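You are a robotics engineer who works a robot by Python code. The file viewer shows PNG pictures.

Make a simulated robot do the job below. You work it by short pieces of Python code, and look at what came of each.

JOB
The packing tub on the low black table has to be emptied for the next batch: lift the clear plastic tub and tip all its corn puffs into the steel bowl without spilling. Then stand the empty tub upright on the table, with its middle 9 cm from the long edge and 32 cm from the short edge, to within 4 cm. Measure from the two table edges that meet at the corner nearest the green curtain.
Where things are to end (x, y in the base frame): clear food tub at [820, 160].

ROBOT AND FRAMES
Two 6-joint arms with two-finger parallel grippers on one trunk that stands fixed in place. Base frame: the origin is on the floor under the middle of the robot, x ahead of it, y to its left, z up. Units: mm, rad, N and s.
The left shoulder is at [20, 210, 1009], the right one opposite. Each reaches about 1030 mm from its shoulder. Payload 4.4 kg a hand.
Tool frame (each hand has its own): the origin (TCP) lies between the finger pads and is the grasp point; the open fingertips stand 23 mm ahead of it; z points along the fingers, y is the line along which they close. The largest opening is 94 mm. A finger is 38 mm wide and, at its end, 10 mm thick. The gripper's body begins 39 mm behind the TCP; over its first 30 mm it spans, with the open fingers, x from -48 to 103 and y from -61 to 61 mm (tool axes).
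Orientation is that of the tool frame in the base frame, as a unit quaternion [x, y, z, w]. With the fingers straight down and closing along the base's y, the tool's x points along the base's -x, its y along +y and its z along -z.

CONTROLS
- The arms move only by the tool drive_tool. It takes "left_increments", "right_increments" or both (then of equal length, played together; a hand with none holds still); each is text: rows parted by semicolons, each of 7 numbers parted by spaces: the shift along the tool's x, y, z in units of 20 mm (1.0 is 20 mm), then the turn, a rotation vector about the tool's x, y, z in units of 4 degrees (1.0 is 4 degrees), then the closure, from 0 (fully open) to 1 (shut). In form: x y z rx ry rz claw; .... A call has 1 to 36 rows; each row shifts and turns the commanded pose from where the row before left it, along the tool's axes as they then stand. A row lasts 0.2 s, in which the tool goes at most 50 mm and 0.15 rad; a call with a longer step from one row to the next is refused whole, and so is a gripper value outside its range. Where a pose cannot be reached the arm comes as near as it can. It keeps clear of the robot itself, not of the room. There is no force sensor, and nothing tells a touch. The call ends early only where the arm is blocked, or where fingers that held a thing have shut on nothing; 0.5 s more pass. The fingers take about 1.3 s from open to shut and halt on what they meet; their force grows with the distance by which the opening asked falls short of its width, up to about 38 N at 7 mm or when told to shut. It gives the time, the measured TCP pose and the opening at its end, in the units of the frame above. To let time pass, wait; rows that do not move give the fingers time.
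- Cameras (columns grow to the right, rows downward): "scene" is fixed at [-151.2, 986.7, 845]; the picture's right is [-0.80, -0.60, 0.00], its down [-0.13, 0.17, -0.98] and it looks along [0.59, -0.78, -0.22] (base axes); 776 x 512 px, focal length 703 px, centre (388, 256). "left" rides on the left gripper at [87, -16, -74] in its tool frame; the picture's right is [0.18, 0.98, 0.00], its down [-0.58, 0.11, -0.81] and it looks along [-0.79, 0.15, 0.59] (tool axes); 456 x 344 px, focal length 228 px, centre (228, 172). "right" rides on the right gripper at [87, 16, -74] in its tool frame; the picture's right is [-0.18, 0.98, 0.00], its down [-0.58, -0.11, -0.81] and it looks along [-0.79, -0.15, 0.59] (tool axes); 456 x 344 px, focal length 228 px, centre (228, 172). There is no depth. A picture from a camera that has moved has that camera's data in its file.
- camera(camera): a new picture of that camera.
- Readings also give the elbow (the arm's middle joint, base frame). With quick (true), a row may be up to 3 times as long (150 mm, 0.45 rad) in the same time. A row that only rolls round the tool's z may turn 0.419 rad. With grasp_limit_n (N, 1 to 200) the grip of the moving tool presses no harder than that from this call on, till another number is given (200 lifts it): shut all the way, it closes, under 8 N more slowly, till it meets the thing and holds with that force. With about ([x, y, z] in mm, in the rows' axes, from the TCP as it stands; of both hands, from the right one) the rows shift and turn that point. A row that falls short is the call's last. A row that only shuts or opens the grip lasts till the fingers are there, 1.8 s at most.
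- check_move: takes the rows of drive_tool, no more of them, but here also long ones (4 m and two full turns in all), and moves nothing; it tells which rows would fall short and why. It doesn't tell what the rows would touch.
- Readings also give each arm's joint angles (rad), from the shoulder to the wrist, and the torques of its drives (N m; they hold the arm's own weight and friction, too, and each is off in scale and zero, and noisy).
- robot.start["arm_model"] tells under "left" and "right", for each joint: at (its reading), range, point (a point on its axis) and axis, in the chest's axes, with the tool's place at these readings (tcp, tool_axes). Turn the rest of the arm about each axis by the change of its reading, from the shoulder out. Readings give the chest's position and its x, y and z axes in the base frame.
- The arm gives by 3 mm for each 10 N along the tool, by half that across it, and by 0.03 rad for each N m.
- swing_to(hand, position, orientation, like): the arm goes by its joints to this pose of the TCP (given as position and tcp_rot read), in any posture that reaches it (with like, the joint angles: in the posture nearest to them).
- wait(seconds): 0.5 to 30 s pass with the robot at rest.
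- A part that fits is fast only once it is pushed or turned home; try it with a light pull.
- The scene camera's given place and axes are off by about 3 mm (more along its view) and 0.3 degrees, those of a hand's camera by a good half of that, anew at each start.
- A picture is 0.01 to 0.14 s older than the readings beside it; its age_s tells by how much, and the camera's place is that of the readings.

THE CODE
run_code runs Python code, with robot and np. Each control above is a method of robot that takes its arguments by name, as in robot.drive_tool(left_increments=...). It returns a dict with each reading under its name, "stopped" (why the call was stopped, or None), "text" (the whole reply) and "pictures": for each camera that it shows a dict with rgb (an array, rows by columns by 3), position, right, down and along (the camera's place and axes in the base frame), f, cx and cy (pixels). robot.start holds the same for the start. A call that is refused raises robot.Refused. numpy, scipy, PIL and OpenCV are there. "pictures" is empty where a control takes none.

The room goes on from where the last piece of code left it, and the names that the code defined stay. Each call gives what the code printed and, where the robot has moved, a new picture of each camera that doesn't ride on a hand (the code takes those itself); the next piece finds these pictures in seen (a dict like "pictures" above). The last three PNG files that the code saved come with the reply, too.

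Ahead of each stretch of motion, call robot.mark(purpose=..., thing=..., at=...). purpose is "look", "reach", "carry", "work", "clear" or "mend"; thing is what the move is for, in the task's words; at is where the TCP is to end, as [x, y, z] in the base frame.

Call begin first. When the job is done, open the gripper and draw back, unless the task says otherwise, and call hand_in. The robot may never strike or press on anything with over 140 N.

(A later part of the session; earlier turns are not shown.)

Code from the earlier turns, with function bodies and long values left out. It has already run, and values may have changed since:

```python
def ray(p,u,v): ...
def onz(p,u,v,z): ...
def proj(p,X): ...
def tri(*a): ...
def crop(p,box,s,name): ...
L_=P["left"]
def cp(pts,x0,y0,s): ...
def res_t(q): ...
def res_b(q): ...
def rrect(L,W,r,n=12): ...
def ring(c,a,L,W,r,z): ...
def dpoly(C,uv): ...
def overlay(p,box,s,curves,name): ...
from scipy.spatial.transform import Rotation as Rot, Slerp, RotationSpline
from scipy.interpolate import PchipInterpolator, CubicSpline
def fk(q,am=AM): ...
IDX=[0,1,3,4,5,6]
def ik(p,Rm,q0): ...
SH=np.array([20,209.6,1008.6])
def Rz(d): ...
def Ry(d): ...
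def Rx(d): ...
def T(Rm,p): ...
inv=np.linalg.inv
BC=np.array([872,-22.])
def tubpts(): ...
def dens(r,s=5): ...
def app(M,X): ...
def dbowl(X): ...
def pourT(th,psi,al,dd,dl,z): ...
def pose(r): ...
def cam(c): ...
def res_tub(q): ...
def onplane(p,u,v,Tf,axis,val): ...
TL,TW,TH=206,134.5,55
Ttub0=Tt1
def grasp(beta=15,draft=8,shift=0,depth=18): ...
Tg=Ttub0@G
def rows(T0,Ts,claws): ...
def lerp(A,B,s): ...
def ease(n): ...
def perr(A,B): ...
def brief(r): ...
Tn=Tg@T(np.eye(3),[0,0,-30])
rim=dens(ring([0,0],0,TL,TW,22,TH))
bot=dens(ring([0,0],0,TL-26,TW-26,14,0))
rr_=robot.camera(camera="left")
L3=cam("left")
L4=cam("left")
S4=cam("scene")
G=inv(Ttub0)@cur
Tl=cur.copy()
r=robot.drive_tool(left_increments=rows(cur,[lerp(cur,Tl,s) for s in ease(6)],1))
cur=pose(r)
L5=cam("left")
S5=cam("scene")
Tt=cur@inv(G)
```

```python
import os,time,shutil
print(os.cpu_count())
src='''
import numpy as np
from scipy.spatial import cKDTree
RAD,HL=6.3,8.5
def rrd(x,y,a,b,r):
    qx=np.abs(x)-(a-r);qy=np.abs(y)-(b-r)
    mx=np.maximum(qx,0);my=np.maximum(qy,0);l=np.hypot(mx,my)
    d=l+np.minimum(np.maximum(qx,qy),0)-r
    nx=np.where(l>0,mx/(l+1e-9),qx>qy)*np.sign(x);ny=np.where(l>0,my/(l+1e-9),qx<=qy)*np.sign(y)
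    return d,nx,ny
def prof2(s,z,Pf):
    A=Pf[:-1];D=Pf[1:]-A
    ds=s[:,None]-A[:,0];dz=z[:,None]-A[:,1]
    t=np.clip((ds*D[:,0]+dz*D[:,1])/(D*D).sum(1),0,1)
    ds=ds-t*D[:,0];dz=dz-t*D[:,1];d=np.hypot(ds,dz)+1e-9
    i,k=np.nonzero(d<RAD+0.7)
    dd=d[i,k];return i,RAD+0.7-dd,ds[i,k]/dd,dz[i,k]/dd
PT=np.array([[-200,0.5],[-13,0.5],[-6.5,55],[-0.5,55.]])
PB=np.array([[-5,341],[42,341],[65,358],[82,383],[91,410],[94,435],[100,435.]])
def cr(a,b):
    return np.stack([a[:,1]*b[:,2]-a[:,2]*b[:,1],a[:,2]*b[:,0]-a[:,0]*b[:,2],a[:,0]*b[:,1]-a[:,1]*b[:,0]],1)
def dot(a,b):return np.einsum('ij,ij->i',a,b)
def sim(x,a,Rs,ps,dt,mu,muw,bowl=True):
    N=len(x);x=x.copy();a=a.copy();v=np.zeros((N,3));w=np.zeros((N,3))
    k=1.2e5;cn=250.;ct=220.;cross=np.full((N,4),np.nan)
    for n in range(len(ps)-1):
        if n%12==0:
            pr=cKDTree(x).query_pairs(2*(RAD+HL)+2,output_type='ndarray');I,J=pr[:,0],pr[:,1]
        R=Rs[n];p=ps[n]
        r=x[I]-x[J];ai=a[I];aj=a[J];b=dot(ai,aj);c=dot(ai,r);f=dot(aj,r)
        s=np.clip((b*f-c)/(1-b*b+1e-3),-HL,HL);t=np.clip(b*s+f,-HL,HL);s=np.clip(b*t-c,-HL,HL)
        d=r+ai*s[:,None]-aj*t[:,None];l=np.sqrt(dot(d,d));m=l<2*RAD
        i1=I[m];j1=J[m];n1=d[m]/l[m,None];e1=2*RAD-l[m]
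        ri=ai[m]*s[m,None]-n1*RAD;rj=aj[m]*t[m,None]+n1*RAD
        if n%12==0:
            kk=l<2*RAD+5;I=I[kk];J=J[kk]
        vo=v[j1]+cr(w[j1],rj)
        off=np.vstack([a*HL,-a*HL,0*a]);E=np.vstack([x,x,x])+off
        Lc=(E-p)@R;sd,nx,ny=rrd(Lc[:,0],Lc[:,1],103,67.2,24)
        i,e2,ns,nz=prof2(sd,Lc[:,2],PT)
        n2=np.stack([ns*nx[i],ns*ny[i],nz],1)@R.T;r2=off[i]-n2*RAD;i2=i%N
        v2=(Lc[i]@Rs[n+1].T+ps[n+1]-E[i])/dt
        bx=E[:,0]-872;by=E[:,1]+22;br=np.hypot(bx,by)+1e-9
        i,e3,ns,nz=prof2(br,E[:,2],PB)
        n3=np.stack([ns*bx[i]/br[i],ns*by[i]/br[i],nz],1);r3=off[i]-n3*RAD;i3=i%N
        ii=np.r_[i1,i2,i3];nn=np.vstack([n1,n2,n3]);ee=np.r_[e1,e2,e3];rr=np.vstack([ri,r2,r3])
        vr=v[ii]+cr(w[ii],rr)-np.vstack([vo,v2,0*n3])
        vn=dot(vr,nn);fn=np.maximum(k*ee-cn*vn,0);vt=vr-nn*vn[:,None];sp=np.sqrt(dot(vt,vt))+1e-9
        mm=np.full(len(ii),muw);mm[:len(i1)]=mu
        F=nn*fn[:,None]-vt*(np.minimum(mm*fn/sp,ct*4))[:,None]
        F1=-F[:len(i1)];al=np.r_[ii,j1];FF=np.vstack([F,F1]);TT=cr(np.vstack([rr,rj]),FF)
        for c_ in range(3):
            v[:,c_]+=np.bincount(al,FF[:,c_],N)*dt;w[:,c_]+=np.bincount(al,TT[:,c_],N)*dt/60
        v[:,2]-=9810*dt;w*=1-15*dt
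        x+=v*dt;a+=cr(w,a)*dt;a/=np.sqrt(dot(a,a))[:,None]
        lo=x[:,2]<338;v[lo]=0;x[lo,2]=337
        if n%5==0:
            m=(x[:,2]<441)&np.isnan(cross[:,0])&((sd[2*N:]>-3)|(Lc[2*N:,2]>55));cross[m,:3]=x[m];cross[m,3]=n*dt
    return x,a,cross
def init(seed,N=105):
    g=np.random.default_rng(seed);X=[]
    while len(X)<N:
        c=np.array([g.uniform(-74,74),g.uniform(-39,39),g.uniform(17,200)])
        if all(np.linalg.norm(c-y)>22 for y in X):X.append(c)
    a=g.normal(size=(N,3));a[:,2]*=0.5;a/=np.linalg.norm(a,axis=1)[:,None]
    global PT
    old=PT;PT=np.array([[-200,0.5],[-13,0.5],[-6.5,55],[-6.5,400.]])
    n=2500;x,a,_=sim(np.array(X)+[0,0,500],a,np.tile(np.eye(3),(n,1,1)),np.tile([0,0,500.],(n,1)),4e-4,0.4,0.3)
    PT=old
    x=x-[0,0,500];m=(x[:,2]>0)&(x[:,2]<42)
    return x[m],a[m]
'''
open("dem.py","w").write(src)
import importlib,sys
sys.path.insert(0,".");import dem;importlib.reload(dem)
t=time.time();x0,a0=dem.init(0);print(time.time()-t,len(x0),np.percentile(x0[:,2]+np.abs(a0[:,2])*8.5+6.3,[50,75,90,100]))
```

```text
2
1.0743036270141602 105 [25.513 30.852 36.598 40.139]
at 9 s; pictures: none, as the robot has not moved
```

```python
inits=[dem.init(s,135) for s in (1,2)]
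for x0,a0 in inits:print(len(x0),np.percentile(x0[:,2]+np.abs(a0[:,2])*8.5+6.3,[50,75,90,100]))
def tubpts():
    out=[dens(ring([0,0],0,TL-2*(13-7*f),TW-2*(13-7*f),14,TH*f)) for f in np.linspace(0,1,7)]
    out.append(dens(ring([0,0],0,TL,TW,22,TH)));out.append(dens(ring([0,0],0,TL,TW,22,TH-4)))
    return np.vstack(out)
TP=tubpts()
LIP=np.array([TL/2-3,0,TH])   # middle of the pouring edge
def pourT(th,psi,al,dd,dl,z):
    Rm=Rz(psi)@Ry(th)@Rz(al)
    c=np.r_[BC,z]+Rz(psi)@[dd,-dl,0]
    return T(Rm,c-Rm@LIP)
def lowz(th,psi,al,dd,dl,cl=10,zmin=425):
    for z in np.arange(560,400,-2.):
        X=app(pourT(th,psi,al,dd,dl,z),TP)
        if dbowl(X)<cl or X[:,2].min()<zmin-15: return z+2
    return z
def runsim(K,times,mu,muw,ini,dt=4e-4):
    f=PchipInterpolator(times,np.array(K,float));tt=np.arange(0,times[-1],0.05)
    Ts=np.array([pourT(*f(t)) for t in tt]);t2=np.arange(0,tt[-1],dt)
    Rs=Slerp(tt,Rot.from_matrix(Ts[:,:3,:3]))(t2).as_matrix();ps=CubicSpline(tt,Ts[:,:3,3])(t2)
    x,a,c=dem.sim(ini[0]@Rs[0].T+ps[0],ini[1]@Rs[0].T,Rs,ps,dt,mu,muw)
    ok=~np.isnan(c[:,0]);c=c[ok];k=f(c[:,3]);ps_=np.radians(k[:,1]);d=c[:,:2]-BC
    dd=d[:,0]*np.cos(ps_)+d[:,1]*np.sin(ps_);dl=d[:,0]*np.sin(ps_)-d[:,1]*np.cos(ps_)
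    print(f"  mu{mu},{muw} spill",int((x[:,2]<339).sum()),"left",int((~ok).sum()),"rmax",np.hypot(dd,dl).max().round(),"d",np.percentile(dd,[0,5,50,95,100]).round(),"l",np.percentile(dl,[0,5,50,95,100]).round(),"th",np.percentile(k[:,0],[0,10,50,90,100]).round(),"top",x[ok,2].max().round())
t=time.time()
for al,dl in [(5,3),(18,-8),(30,-25)]:
    K=[(th,-105,al,dd,dl,lowz(th,-105,al,dd,dl)) for th,dd in [(10,15),(25,15),(40,15),(55,10),(70,0),(90,-10),(125,-20),(125,-20)]]
    print(al,[k[5] for k in K])
    for (mu,muw),ini in zip([(0.35,0.25),(0.8,0.6)],inits):
        runsim(K,[0,1,2.5,4.3,6,7.5,9.5,10],mu,muw,ini)
print(time.time()-t)
```

```text
135 [29.36  38.496 43.652 47.933]
135 [28.474 37.585 42.253 50.351]
5 [np.float64(488.0), np.float64(468.0), np.float64(452.0), np.float64(438.0), np.float64(436.0), np.float64(430.0), np.float64(416.0), np.float64(416.0)]
  mu0.35,0.25 spill 0 left 0 rmax 73.0 d [-12. -11.   6.  24.  30.] l [-55. -39.  11.  56.  72.] th [ 49.  59.  80.  95. 105.] top 403.0
  mu0.8,0.6 spill 0 left 0 rmax 69.0 d [-15. -12.   5.  22.  28.] l [-63. -48.   6.  57.  68.] th [ 51.  62.  87. 112. 124.] top 404.0
18 [np.float64(488.0), np.float64(470.0), np.float64(456.0), np.float64(446.0), np.float64(434.0), np.float64(428.0), np.float64(426.0), np.float64(426.0)]
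  mu0.35,0.25 spill 0 left 0 rmax 71.0 d [-16. -13.   3.  27.  32.] l [-42. -28.  17.  56.  70.] th [ 46.  58.  83.  98. 109.] top 400.0
  mu0.8,0.6 spill 0 left 0 rmax 71.0 d [-20. -14.   3.  28.  33.] l [-46. -39.  17.  56.  69.] th [ 45.  61.  82. 110. 120.] top 405.0
30 [np.float64(490.0), np.float64(472.0), np.float64(462.0), np.float64(454.0), np.float64(442.0), np.float64(440.0), np.float64(434.0), np.float64(434.0)]
  mu0.35,0.25 spill 0 left 0 rmax 67.0 d [-21. -14.   6.  28.  39.] l [-49. -22.  14.  42.  66.] th [ 53.  59.  82.  96. 111.] top 402.0
  mu0.8,0.6 spill 0 left 0 rmax 63.0 d [-27. -18.   5.  27.  33.] l [-53. -35.  13.  51.  63.] th [ 55.  66.  88. 109. 125.] top 415.0
82.820809841156
at 9 s; pictures: none, as the robot has not moved
```

```python
CAMT=inv(pose(robot.start))@T(np.stack([L_["right"],L_["down"],L_["along"]],1),L_["position"])
def pose_from_cam(p):
    M=T(np.stack([p["right"],p["down"],p["along"]],1),p["position"])@inv(CAMT)
    M[:3,:3]=Rot.from_matrix(M[:3,:3]).as_matrix();return M
print(perr(cur,pose_from_cam(L5)),perr(Ttub0@G,pose_from_cam(L4)))
G=inv(Ttub0)@pose_from_cam(L4);cur=pose_from_cam(cam("left"))
K=np.array([(20,-103,30,15,-28,488),(35,-104,30,15,-28,473),(50,-107,30,12,-28,464),(65,-114,30,5,-28,458),(80,-124,30,-3,-28,456),(95,-136,30,-10,-28,457),(110,-149,30,-16,-28,462),(125,-163,30,-20,-28,470),(133,-172,30,-22,-28,480)],float)
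fK=PchipInterpolator(K[:,0],K)
HAND=np.array([[x,y,z] for x in(-48,35) for y in(-61,61) for z in(-39,-100)]+[[x,y,z] for x in (80,112) for y in (-35,5) for z in(-58,-100)]+[[x,y,z] for x in(-50,50) for y in(-50,50) for z in(-140,-220)]+[[x,y,23] for x in(-19,19) for y in(-14,14)],float)
def report(Ms,q,step=1):
    for i,M in enumerate(Ms):
        q,e=ik(M[:3,3],M[:3,:3],q);w=M[:3,3]-177*M[:3,2];X=app(M@inv(G),TP);Hd=app(M,HAND)
        if i%step==0 or i==len(Ms)-1:
            print(i,M[:3,3].round(),"w",w.round(),round(np.linalg.norm(w-SH)),q[IDX].round(2),round(e,1),"bowl",round(dbowl(X)),round(dbowl(Hd)),"zmin",round(X[:,2].min()),"ymax",round(X[:,1].max()),round(Hd[:,1].max()),"ymin",round(Hd[:,1].min()))
    return q
Tp0=pourT(*fK(20))@G
def bez(Pts,s):
    Pts=[np.array(p,float) for p in Pts]
    while len(Pts)>1:Pts=[a+(b-a)*s for a,b in zip(Pts[:-1],Pts[1:])]
    return Pts[0]
carry=[]
for s in ease(20):
    M=lerp(cur,Tp0,s**2);M[:3,3]=bez([cur[:3,3],cur[:3,3]+[40,30,85],Tp0[:3,3]+[-120,-50,5],Tp0[:3,3]],s);carry.append(M)
q=report(carry,np.array(r["left_joint angles"]),2)
pour=[pourT(*fK(th))@G for th in np.arange(25,134,6)]
q=report(pour,q)
print(robot.check_move(left_increments=rows(cur,carry[1::2]+pour,1))["text"])
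```

```text
(array([0.1, 1.1, 0.5]), array([-0.05, -0.17, -0.06])) (array([ 0.2, -0.1,  1.1]), array([ 0.02, -0.11, -0.2 ]))
0 [537. -40. 441.] w [492. -29. 612.] 661 [-0.22  1.66  1.36  1.34 -0.33 -0.86] 0.0 bowl 150 199 zmin 382 ymax -21 39 ymin -107
2 [545. -35. 454.] w [500. -24. 625.] 657 [-0.21  1.63  1.37  1.38 -0.33 -0.9 ] 0.0 bowl 142 196 zmin 395 ymax -15 45 ymin -102
4 [562. -23. 475.] w [516. -13. 646.] 653 [-0.18  1.58  1.38  1.46 -0.33 -1.02] 0.0 bowl 126 186 zmin 415 ymax -3 57 ymin -90
6 [590.  -2. 499.] w [544.   4. 669.] 657 [-0.14  1.53  1.37  1.6  -0.33 -1.22] 0.0 bowl 101 163 zmin 435 ymax 17 75 ymin -70
8 [629.  25. 520.] w [582.  26. 690.] 671 [-0.09  1.49  1.32  1.78 -0.36 -1.48] 0.0 bowl 59 138 zmin 449 ymax 44 98 ymin -44
10 [676.  55. 535.] w [627.  48. 705.] 698 [-0.04  1.48  1.22  1.94 -0.42 -1.73] 0.0 bowl 29 119 zmin 456 ymax 75 126 ymin -18
12 [725.  85. 545.] w [674.  67. 713.] 732 [ 0.    1.49  1.07  2.06 -0.5  -1.94] 0.0 bowl 23 110 zmin 454 ymax 105 153 ymin 1
14 [771. 109. 549.] w [716.  80. 715.] 767 [ 0.02  1.54  0.89  2.14 -0.59 -2.1 ] 0.0 bowl 13 104 zmin 447 ymax 129 173 ymin 13
16 [805. 126. 550.] w [749.  88. 713.] 796 [ 0.04  1.6   0.71  2.19 -0.67 -2.23] 0.0 bowl 23 101 zmin 439 ymax 147 187 ymin 19
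18 [825. 134. 550.] w [767.  91. 711.] 813 [ 0.04  1.66  0.57  2.21 -0.73 -2.31] 0.0 bowl 22 101 zmin 433 ymax 157 193 ymin 22
19 [827. 136. 549.] w [770.  91. 711.] 815 [ 0.04  1.67  0.55  2.22 -0.74 -2.32] 0.0 bowl 21 101 zmin 432 ymax 159 194 ymin 22
0 [826. 130. 557.] w [765.  72. 713.] 814 [ 0.01  1.67  0.55  2.1  -0.78 -2.24] 0.0 bowl 21 105 zmin 427 ymax 157 182 ymin 2
1 [825. 122. 567.] w [760.  49. 714.] 813 [-0.03  1.67  0.55  1.98 -0.84 -2.16] 0.0 bowl 20 111 zmin 422 ymax 153 167 ymin -21
2 [824. 112. 577.] w [755.  26. 714.] 813 [-0.07  1.68  0.54  1.88 -0.91 -2.1 ] 0.0 bowl 20 117 zmin 420 ymax 147 150 ymin -43
3 [824. 103. 586.] w [749.   4. 713.] 813 [-0.1   1.7   0.53  1.78 -0.97 -2.07] 0.0 bowl 21 124 zmin 418 ymax 140 132 ymin -62
4 [824.  93. 595.] w [743. -16. 709.] 815 [-0.14  1.72  0.51  1.69 -1.03 -2.04] 0.0 bowl 23 131 zmin 418 ymax 131 120 ymin -85
5 [824.  83. 603.] w [736. -33. 703.] 816 [-0.17  1.74  0.5   1.59 -1.08 -2.02] 0.0 bowl 25 133 zmin 419 ymax 122 112 ymin -106
6 [825.  74. 609.] w [727. -46. 694.] 815 [-0.19  1.75  0.51  1.48 -1.12 -2.01] 0.0 bowl 27 132 zmin 421 ymax 119 104 ymin -122
7 [825.  65. 615.] w [717. -57. 684.] 814 [-0.22  1.77  0.52  1.37 -1.15 -1.98] 0.0 bowl 30 132 zmin 424 ymax 115 96 ymin -136
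8 [825.  56. 620.] w [706. -64. 672.] 811 [-0.24  1.78  0.56  1.24 -1.18 -1.94] 0.0 bowl 30 130 zmin 428 ymax 111 88 ymin -145
9 [823.  48. 623.] w [693. -67. 658.] 807 [-0.25  1.79  0.6   1.1  -1.22 -1.89] 0.0 bowl 30 127 zmin 428 ymax 106 80 ymin -149
10 [820.  40. 626.] w [679. -66. 643.] 803 [-0.26  1.79  0.65  0.96 -1.26 -1.83] 0.0 bowl 29 125 zmin 428 ymax 101 79 ymin -148
11 [815.  33. 626.] w [665. -62. 626.] 798 [-0.26  1.8   0.71  0.81 -1.32 -1.77] 0.0 bowl 28 121 zmin 428 ymax 97 85 ymin -142
12 [809.  27. 626.] w [652. -53. 607.] 794 [-0.26  1.81  0.77  0.66 -1.38 -1.72] 0.0 bowl 28 116 zmin 429 ymax 92 92 ymin -132
13 [802.  24. 624.] w [641. -40. 587.] 791 [-0.24  1.83  0.82  0.51 -1.46 -1.67] 0.0 bowl 32 112 zmin 432 ymax 87 101 ymin -117
14 [794.  22. 621.] w [632. -24. 567.] 789 [-0.22  1.85  0.86  0.35 -1.54 -1.63] 0.0 bowl 37 104 zmin 435 ymax 84 110 ymin -98
15 [785.  23. 617.] w [625.  -5. 546.] 791 [-0.19  1.87  0.88  0.18 -1.63 -1.6 ] 0.0 bowl 43 97 zmin 439 ymax 81 119 ymin -76
16 [777.  26. 611.] w [623.  17. 525.] 796 [-0.14  1.9   0.88  0.01 -1.71 -1.58] 0.0 bowl 47 89 zmin 443 ymax 79 129 ymin -50
17 [770.  33. 605.] w [625.  42. 504.] 805 [-0.09  1.93  0.86 -0.17 -1.77 -1.55] 0.0 bowl 48 83 zmin 449 ymax 83 143 ymin -33
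18 [765.  43. 602.] w [634.  71. 487.] 817 [-0.03  1.96  0.81 -0.37 -1.82 -1.51] 0.0 bowl 51 78 zmin 459 ymax 91 160 ymin -20
every row is in reach
at 9 s; pictures: scene
```

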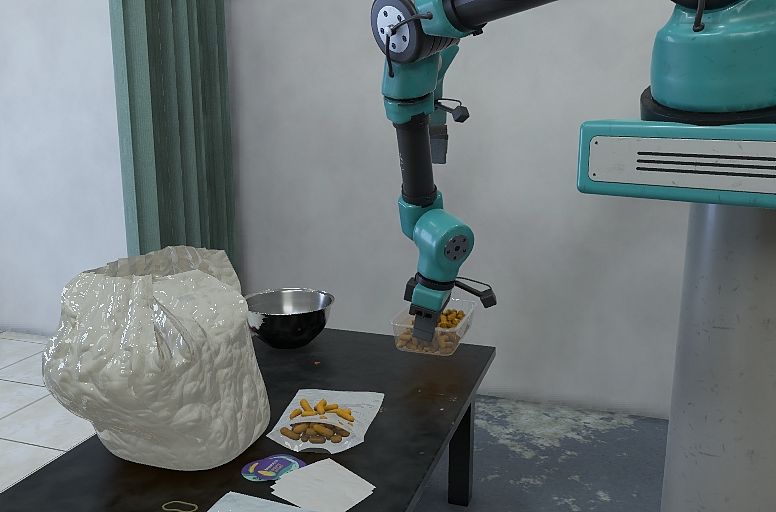

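```python
carry=[]
for s in ease(20):
    M=lerp(cur,Tp0,s**3);M[:3,3]=bez([cur[:3,3],cur[:3,3]+[40,30,85],Tp0[:3,3]+[-110,-45,14],Tp0[:3,3]],s);carry.append(M)
cl=[round(dbowl(app(M@inv(G),TP))) for M in carry];print(cl);assert min(cl)>=18
robot.mark(purpose="carry",thing="clear plastic tub",at=Tp0[:3,3].round().tolist())
r=robot.drive_tool(left_increments=rows(cur,carry,1));brief(r)
t_=np.linspace(0,2*np.pi,80);brim=np.c_[BC[0]+100.5*np.cos(t_),BC[1]+100.5*np.sin(t_),435+0*t_]
def look(ov=True):
    global cur,Lk,Sk,Rk
    Lk=cam("left");Sk=cam("scene");Rk=cam("right");cur=pose_from_cam(Lk);Tt=cur@inv(G)
    overlay(Lk,(0,0,456,260),3,[app(Tt,rim)] if ov else [],"a.png")
    overlay(Sk,(190,180,400,380),5,[app(Tt,rim),app(Tt,bot),brim] if ov else [],"b.png")
    overlay(Rk,(240,0,456,170),6,[app(Tt,rim),brim] if ov else [],"c.png")
look();print(perr(Tp0,cur))
```

```text
[150, 147, 142, 135, 126, 115, 100, 79, 59, 42, 38, 38, 35, 29, 22, 28, 27, 24, 22, 21]
None 13.4 [828.4, 134.9, 550.2] 6.6 [0.044, 1.667, 0.0, 0.546, 2.224, -0.737, -2.33] [-12.95, -45.97, 0.36, -14.31, 0.88, 0.05, 0.22]
(array([-1.1, -0.2, -0.1]), array([ 0.12,  0.03, -0.03]))
at 14 s; pictures: scene, a.png, b.png, c.png
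```

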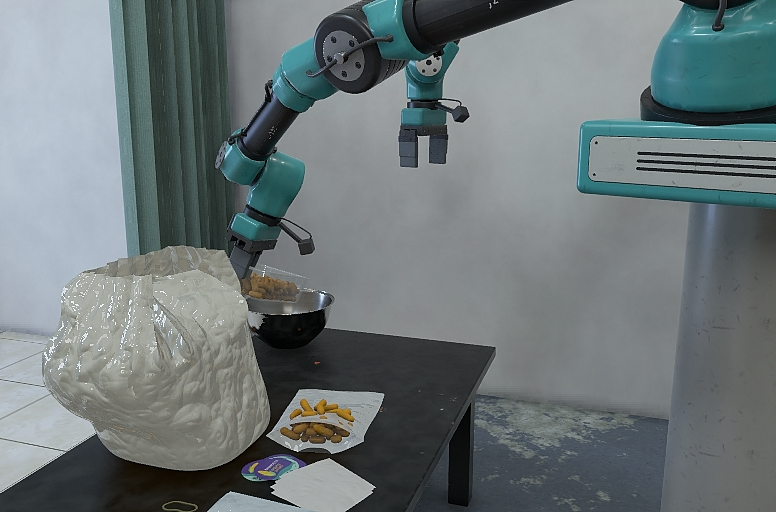

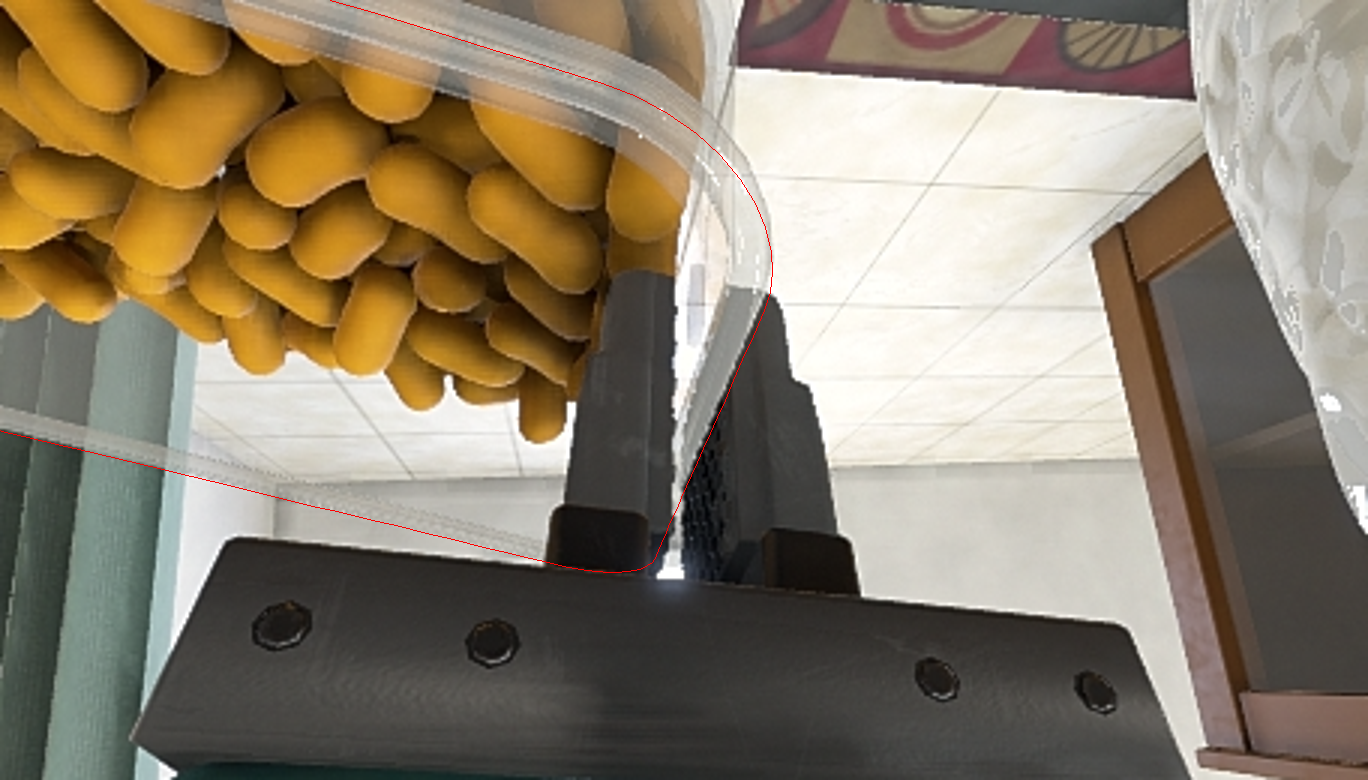

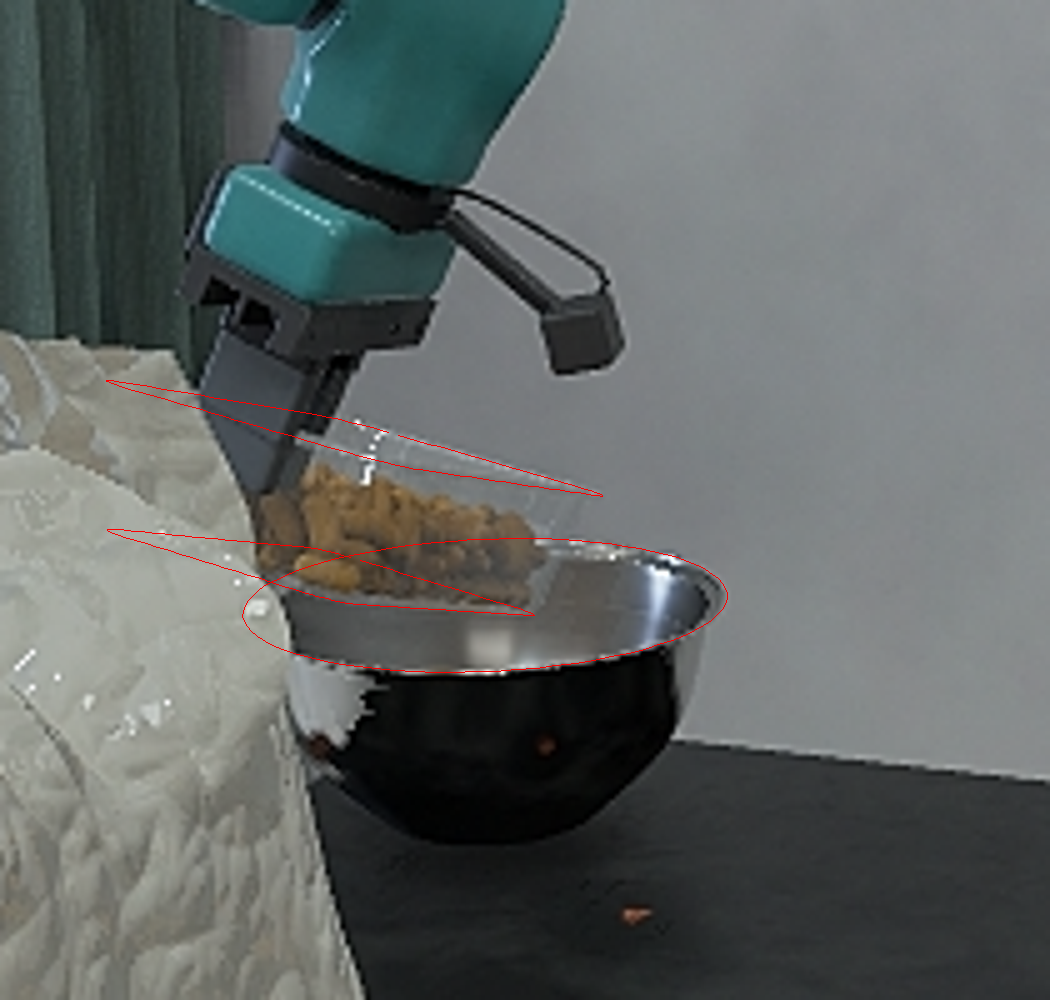

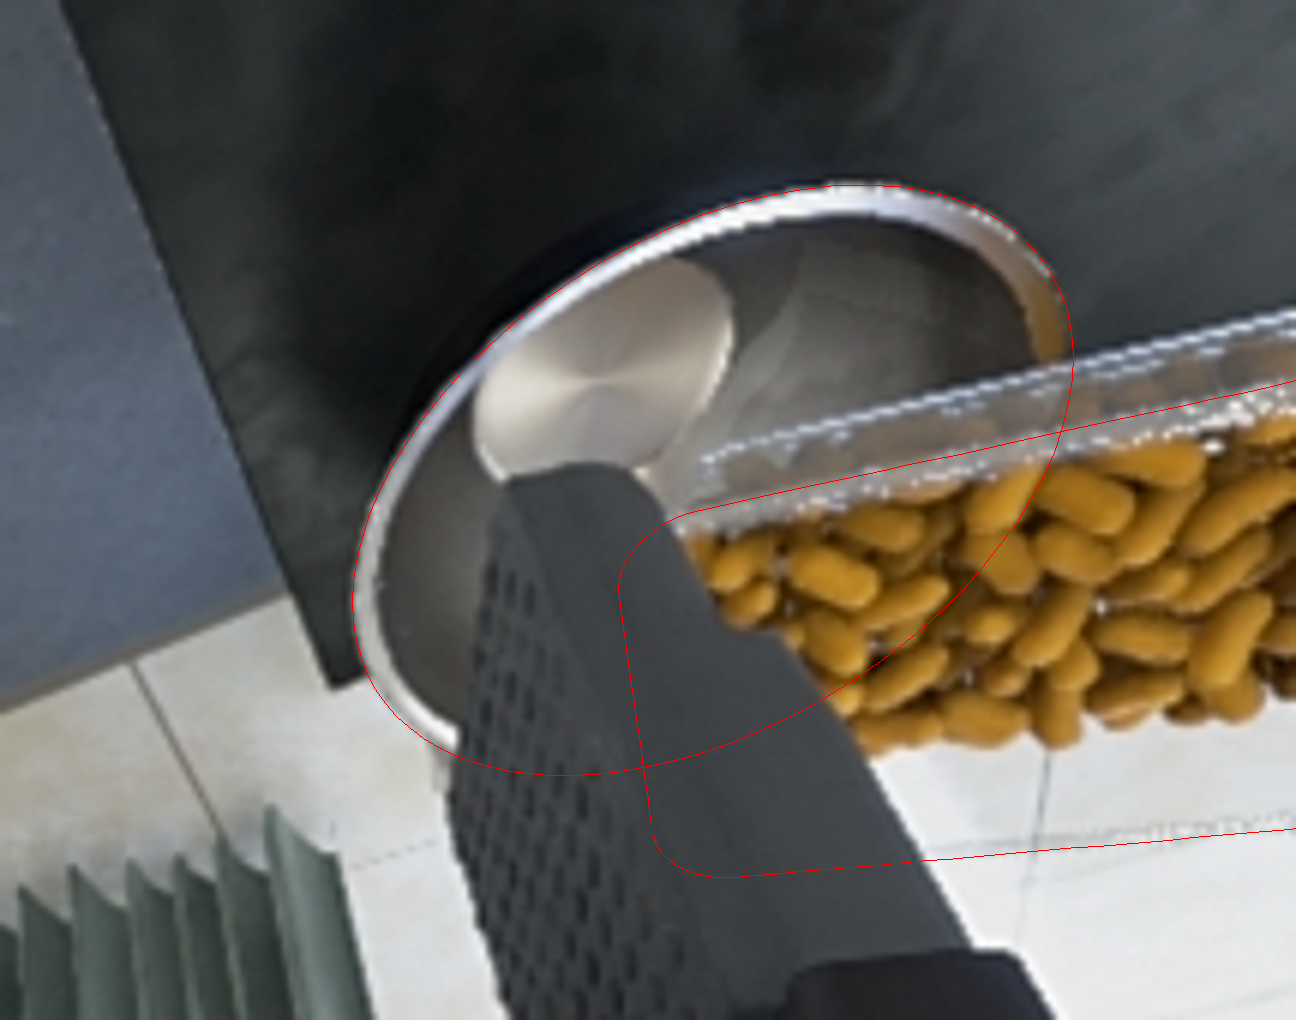

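```python
def prof_s(n,ra=3):
    v=np.minimum(1,np.minimum(np.arange(1,n+1),np.arange(n,0,-1))/ra);return np.cumsum(v)/v.sum()
ths=20+52*prof_s(30,2)
Ms=[pourT(*fK(th))@G for th in ths]
robot.mark(purpose="work",thing="corn puffs into the steel bowl",at=Ms[-1][:3,3].round().tolist())
r=robot.drive_tool(left_increments=rows(cur,Ms,1));brief(r)
look(False);print(perr(Ms[-1],cur))
```

```text
None 19.8 [822.5, 57.7, 617.6] 6.6 [-0.236, 1.777, 0.0, 0.553, 1.262, -1.178, -1.944] [-12.98, -45.61, 0.18, -13.0, -0.56, -1.06, 0.21]
(array([ 1.5, -2. , -1.6]), array([ 0.12,  0.03, -0.01]))
at 20 s; pictures: scene, a.png, b.png, c.png
```

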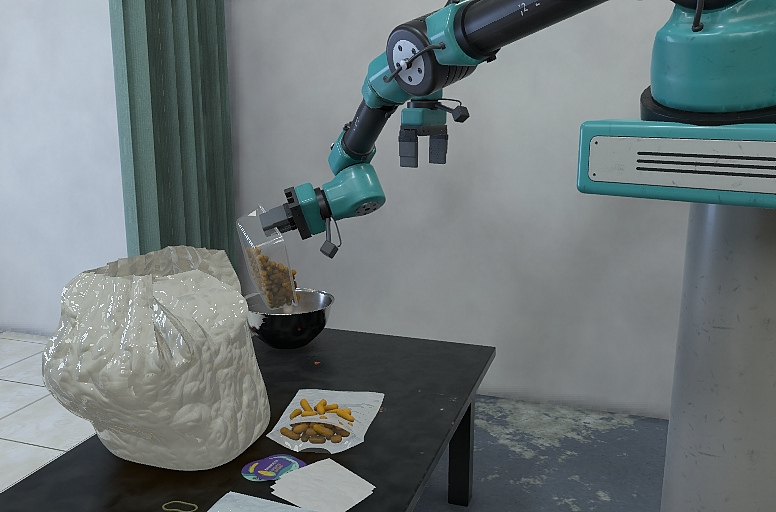

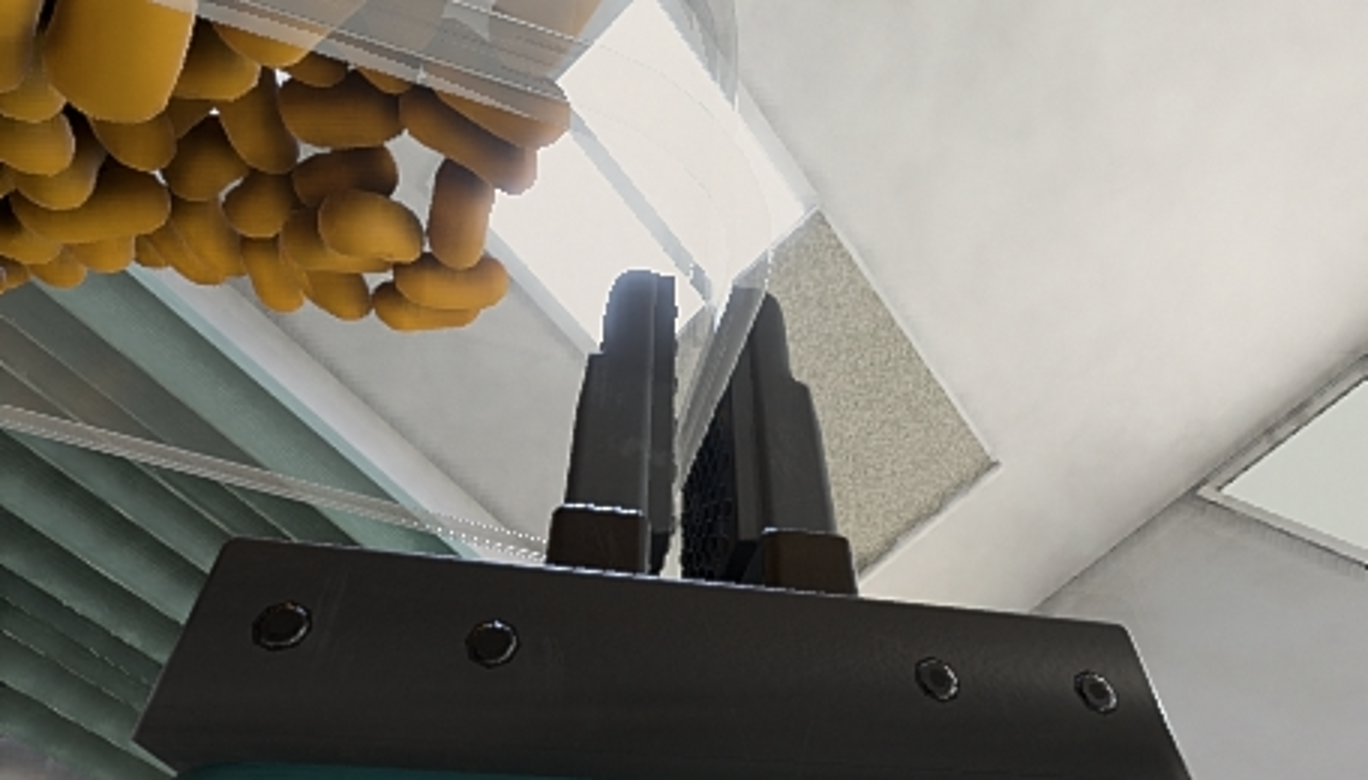

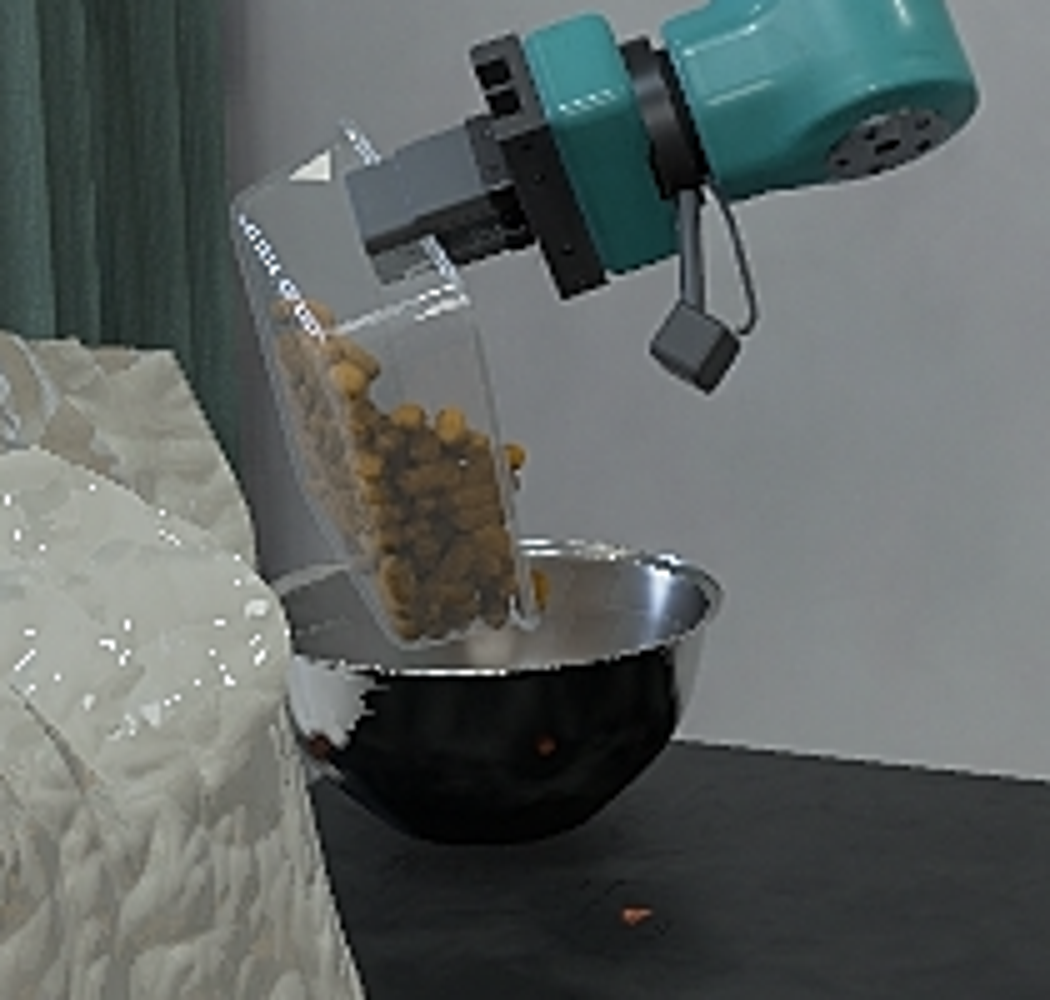

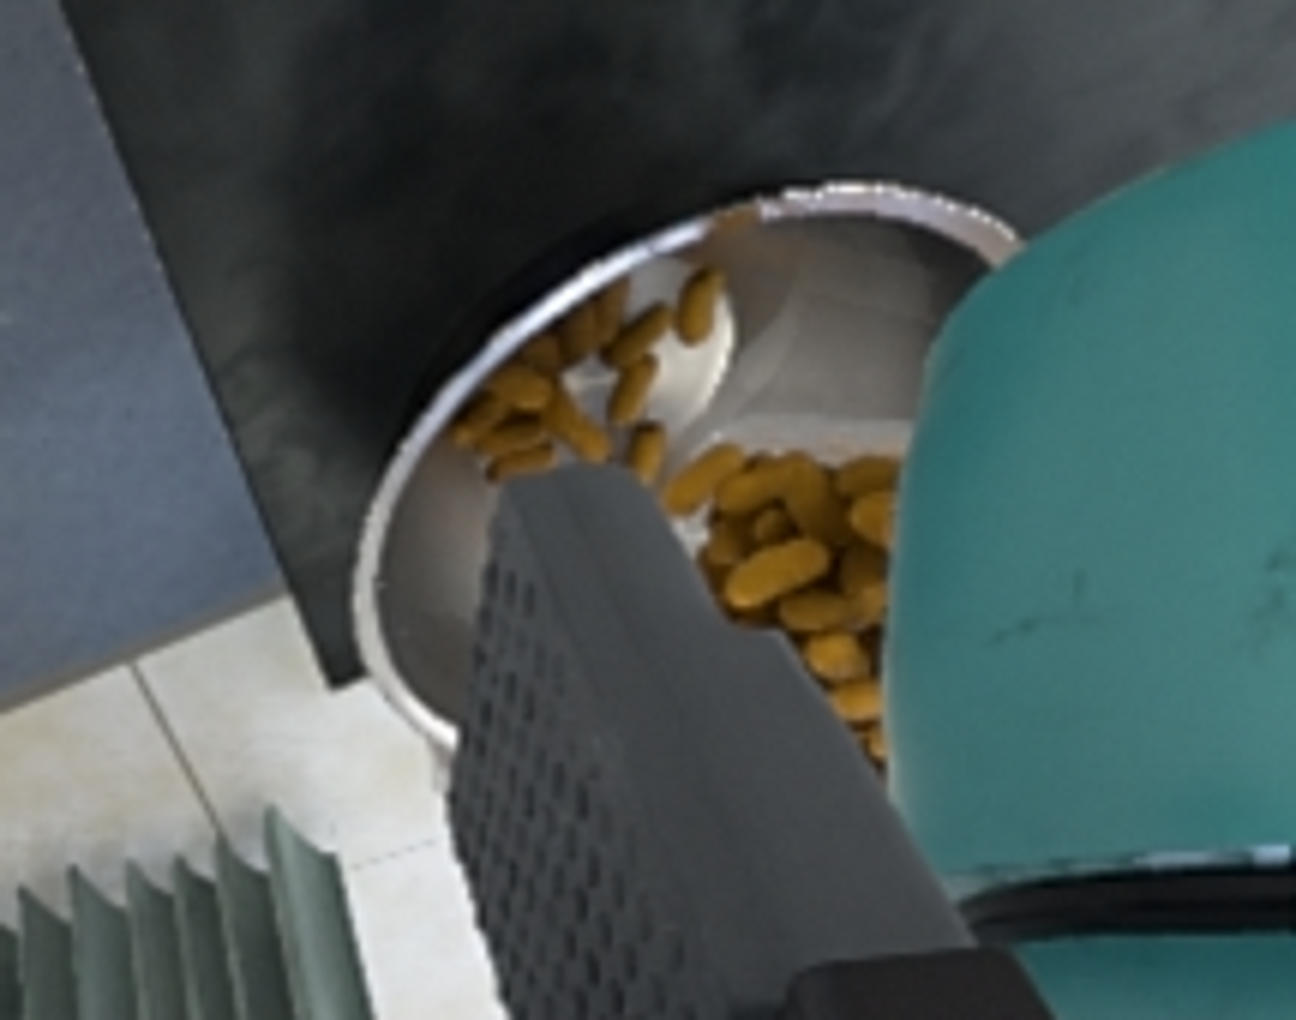

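```python
src2=src.replace("TT=cr(np.vstack([rr,rj]),FF)","TT=cr(np.vstack([rr,rj]),FF);lim=np.bincount(al,np.r_[fn,fn[:len(i1)]],N)*MUR*dt/60;wn=np.sqrt(dot(w,w))+1e-9;w*=np.maximum(0,1-lim/wn)[:,None]").replace("RAD,HL=6.3,8.5","RAD,HL=6.3,8.5\nMUR=1.0")
open("dem.py","w").write(src2);importlib.reload(dem)
k72=fK(72);print(k72)
head=[fK(20),fK(45),fK(60),k72,k72];th_=[0,1.0,2.2,3.3,3.6]
KA=[fK(80),fK(95),fK(110),fK(125),fK(125)];tA=[4.8,6.6,8.2,9.6,10]
KB=[(75,-136,18,-12,-17,457),(82,-146,13,-20,-11,455),(95,-153,13,-24,-9,453),(110,-159,15,-25,-10,454),(125,-166,20,-25,-16,462),(125,-166,20,-25,-16,462)];tB=[5.2,6.4,8.2,9.8,11.2,11.6]
fB=PchipInterpolator([3.6]+tB,np.array([k72]+KB,float))
q=report([pourT(*fB(t))@G for t in np.arange(3.6,11.3,0.4)],np.array(r["left_joint angles"]))
t=time.time()
for nm,KK,tt in [("A",KA,tA),("B",KB,tB)]:
    print(nm)
    for (mu,muw,mur),ini in zip([(0.9,0.6,1.0),(1.0,0.9,2.0)],inits):
        dem.MUR=mur;runsim(head+KK,th_+tt,mu,muw,ini)
print(time.time()-t)
look(False)
```

```text
Traceback (most recent call last):
  File "code19", line 2, in <module>
    open("dem.py","w").write(src2);importlib.reload(dem)
                                   ~~~~~~~~~~~~~~~~^^^^^
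ImportError: module dem not in sys.modules
at 20 s; pictures: none, as the robot has not moved
```

```python
import types
dem=types.ModuleType("dem");exec(src2,dem.__dict__)
k72=fK(72);print(k72)
head=[fK(20),fK(45),fK(60),k72,k72];th_=[0,1.0,2.2,3.3,3.6]
KA=[fK(80),fK(95),fK(110),fK(125),fK(125)];tA=[4.8,6.6,8.2,9.6,10]
KB=[(75,-136,18,-12,-17,457),(82,-146,13,-20,-11,455),(95,-153,13,-24,-9,453),(110,-159,15,-25,-10,454),(125,-166,20,-25,-16,462),(125,-166,20,-25,-16,462)];tB=[5.2,6.4,8.2,9.8,11.2,11.6]
fB=PchipInterpolator([3.6]+tB,np.array([k72]+KB,float))
q=report([pourT(*fB(t))@G for t in np.arange(3.6,11.3,0.4)],np.array(r["left_joint angles"]))
t=time.time()
for nm,KK,tt in [("A",KA,tA),("B",KB,tB)]:
    print(nm)
    for (mu,muw,mur),ini in zip([(0.9,0.6,1.0),(1.0,0.9,2.0)],inits):
        dem.MUR=mur;runsim(head+KK,th_+tt,mu,muw,ini)
print(time.time()-t)
look(False)
```

```text
[  72.    -118.327   30.       1.276  -28.     456.702]
0 [825.  58. 619.] w [708. -63. 674.] 812 [-0.23  1.78  0.55  1.26 -1.18 -1.95] 0.0 bowl 30 130 zmin 427 ymax 112 90 ymin -143
1 [841.  61. 626.] w [714. -49. 683.] 809 [-0.22  1.75  0.57  1.22 -1.09 -2.02] 0.0 bowl 28 137 zmin 430 ymax 117 94 ymin -131
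2 [855.  61. 631.] w [721. -38. 689.] 809 [-0.21  1.73  0.58  1.17 -1.02 -2.09] 0.0 bowl 25 143 zmin 433 ymax 119 99 ymin -121
3 [867.  59. 636.] w [726. -31. 693.] 810 [-0.21  1.73  0.58  1.13 -0.96 -2.15] 0.0 bowl 22 148 zmin 436 ymax 118 108 ymin -113
4 [877.  56. 640.] w [729. -25. 695.] 810 [-0.2   1.72  0.58  1.08 -0.9  -2.19] 0.0 bowl 20 152 zmin 439 ymax 116 115 ymin -106
5 [884.  50. 643.] w [730. -22. 696.] 810 [-0.21  1.72  0.59  1.02 -0.87 -2.21] 0.0 bowl 18 155 zmin 440 ymax 112 118 ymin -101
6 [886.  43. 646.] w [728. -21. 692.] 809 [-0.21  1.72  0.61  0.93 -0.86 -2.2 ] 0.0 bowl 17 156 zmin 441 ymax 105 119 ymin -98
7 [885.  37. 647.] w [722. -20. 687.] 806 [-0.22  1.72  0.65  0.84 -0.87 -2.15] 0.0 bowl 17 156 zmin 441 ymax 100 118 ymin -96
8 [880.  33. 648.] w [714. -20. 679.] 802 [-0.22  1.72  0.69  0.75 -0.91 -2.09] 0.0 bowl 18 154 zmin 440 ymax 96 118 ymin -93
9 [874.  29. 648.] w [705. -20. 671.] 798 [-0.22  1.72  0.74  0.67 -0.96 -2.04] 0.0 bowl 19 152 zmin 440 ymax 93 117 ymin -92
10 [867.  25. 647.] w [697. -20. 662.] 794 [-0.23  1.72  0.77  0.6  -1.02 -1.99] 0.0 bowl 20 149 zmin 440 ymax 89 116 ymin -91
11 [859.  21. 646.] w [687. -21. 652.] 791 [-0.23  1.73  0.81  0.53 -1.08 -1.95] 0.0 bowl 23 146 zmin 439 ymax 84 114 ymin -90
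12 [851.  17. 645.] w [678. -20. 641.] 788 [-0.23  1.73  0.84  0.46 -1.15 -1.92] 0.0 bowl 26 142 zmin 439 ymax 80 112 ymin -88
13 [841.  13. 643.] w [668. -19. 627.] 785 [-0.23  1.75  0.87  0.39 -1.23 -1.89] 0.0 bowl 29 136 zmin 439 ymax 76 111 ymin -85
14 [830.  11. 640.] w [657. -16. 613.] 784 [-0.22  1.76  0.9   0.32 -1.31 -1.86] 0.0 bowl 31 129 zmin 439 ymax 73 111 ymin -81
15 [819.   9. 635.] w [648. -12. 596.] 783 [-0.22  1.78  0.92  0.25 -1.4  -1.83] 0.0 bowl 33 122 zmin 439 ymax 70 112 ymin -75
16 [807.   8. 630.] w [638.  -6. 578.] 784 [-0.2   1.81  0.93  0.17 -1.49 -1.8 ] 0.0 bowl 33 114 zmin 440 ymax 68 114 ymin -67
17 [792.  10. 623.] w [629.   6. 554.] 787 [-0.17  1.84  0.94  0.05 -1.59 -1.76] 0.0 bowl 35 104 zmin 442 ymax 66 120 ymin -54
18 [780.  14. 616.] w [624.  18. 532.] 793 [-0.14  1.88  0.92 -0.06 -1.68 -1.73] 0.0 bowl 37 96 zmin 445 ymax 69 127 ymin -46
19 [775.  16. 612.] w [623.  24. 522.] 796 [-0.13  1.89  0.91 -0.11 -1.71 -1.72] 0.0 bowl 38 92 zmin 446 ymax 71 130 ymin -43
A
  mu0.9,0.6 spill 0 left 0 rmax 71.0 d [-18.  -8.  10.  30.  37.] l [-54. -37.  13.  55.  71.] th [ 57.  70.  83. 112. 119.] top 406.0
  mu1.0,0.9 spill 0 left 0 rmax 81.0 d [-21. -13.   9.  32.  43.] l [-62. -38.   3.  54.  81.] th [ 64.  72.  87. 111. 124.] top 406.0
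B
  mu0.9,0.6 spill 0 left 0 rmax 73.0 d [-22. -17.   1.  30.  41.] l [-52. -39.  12.  51.  73.] th [ 57.  70.  79. 110. 119.] top 405.0
  mu1.0,0.9 spill 0 left 1 rmax 75.0 d [-23. -18.   0.  27.  36.] l [-65. -43.  12.  62.  74.] th [ 64.  71.  82. 112. 124.] top 409.0
59.28430199623108
at 21 s; pictures: a.png, b.png, c.png
```

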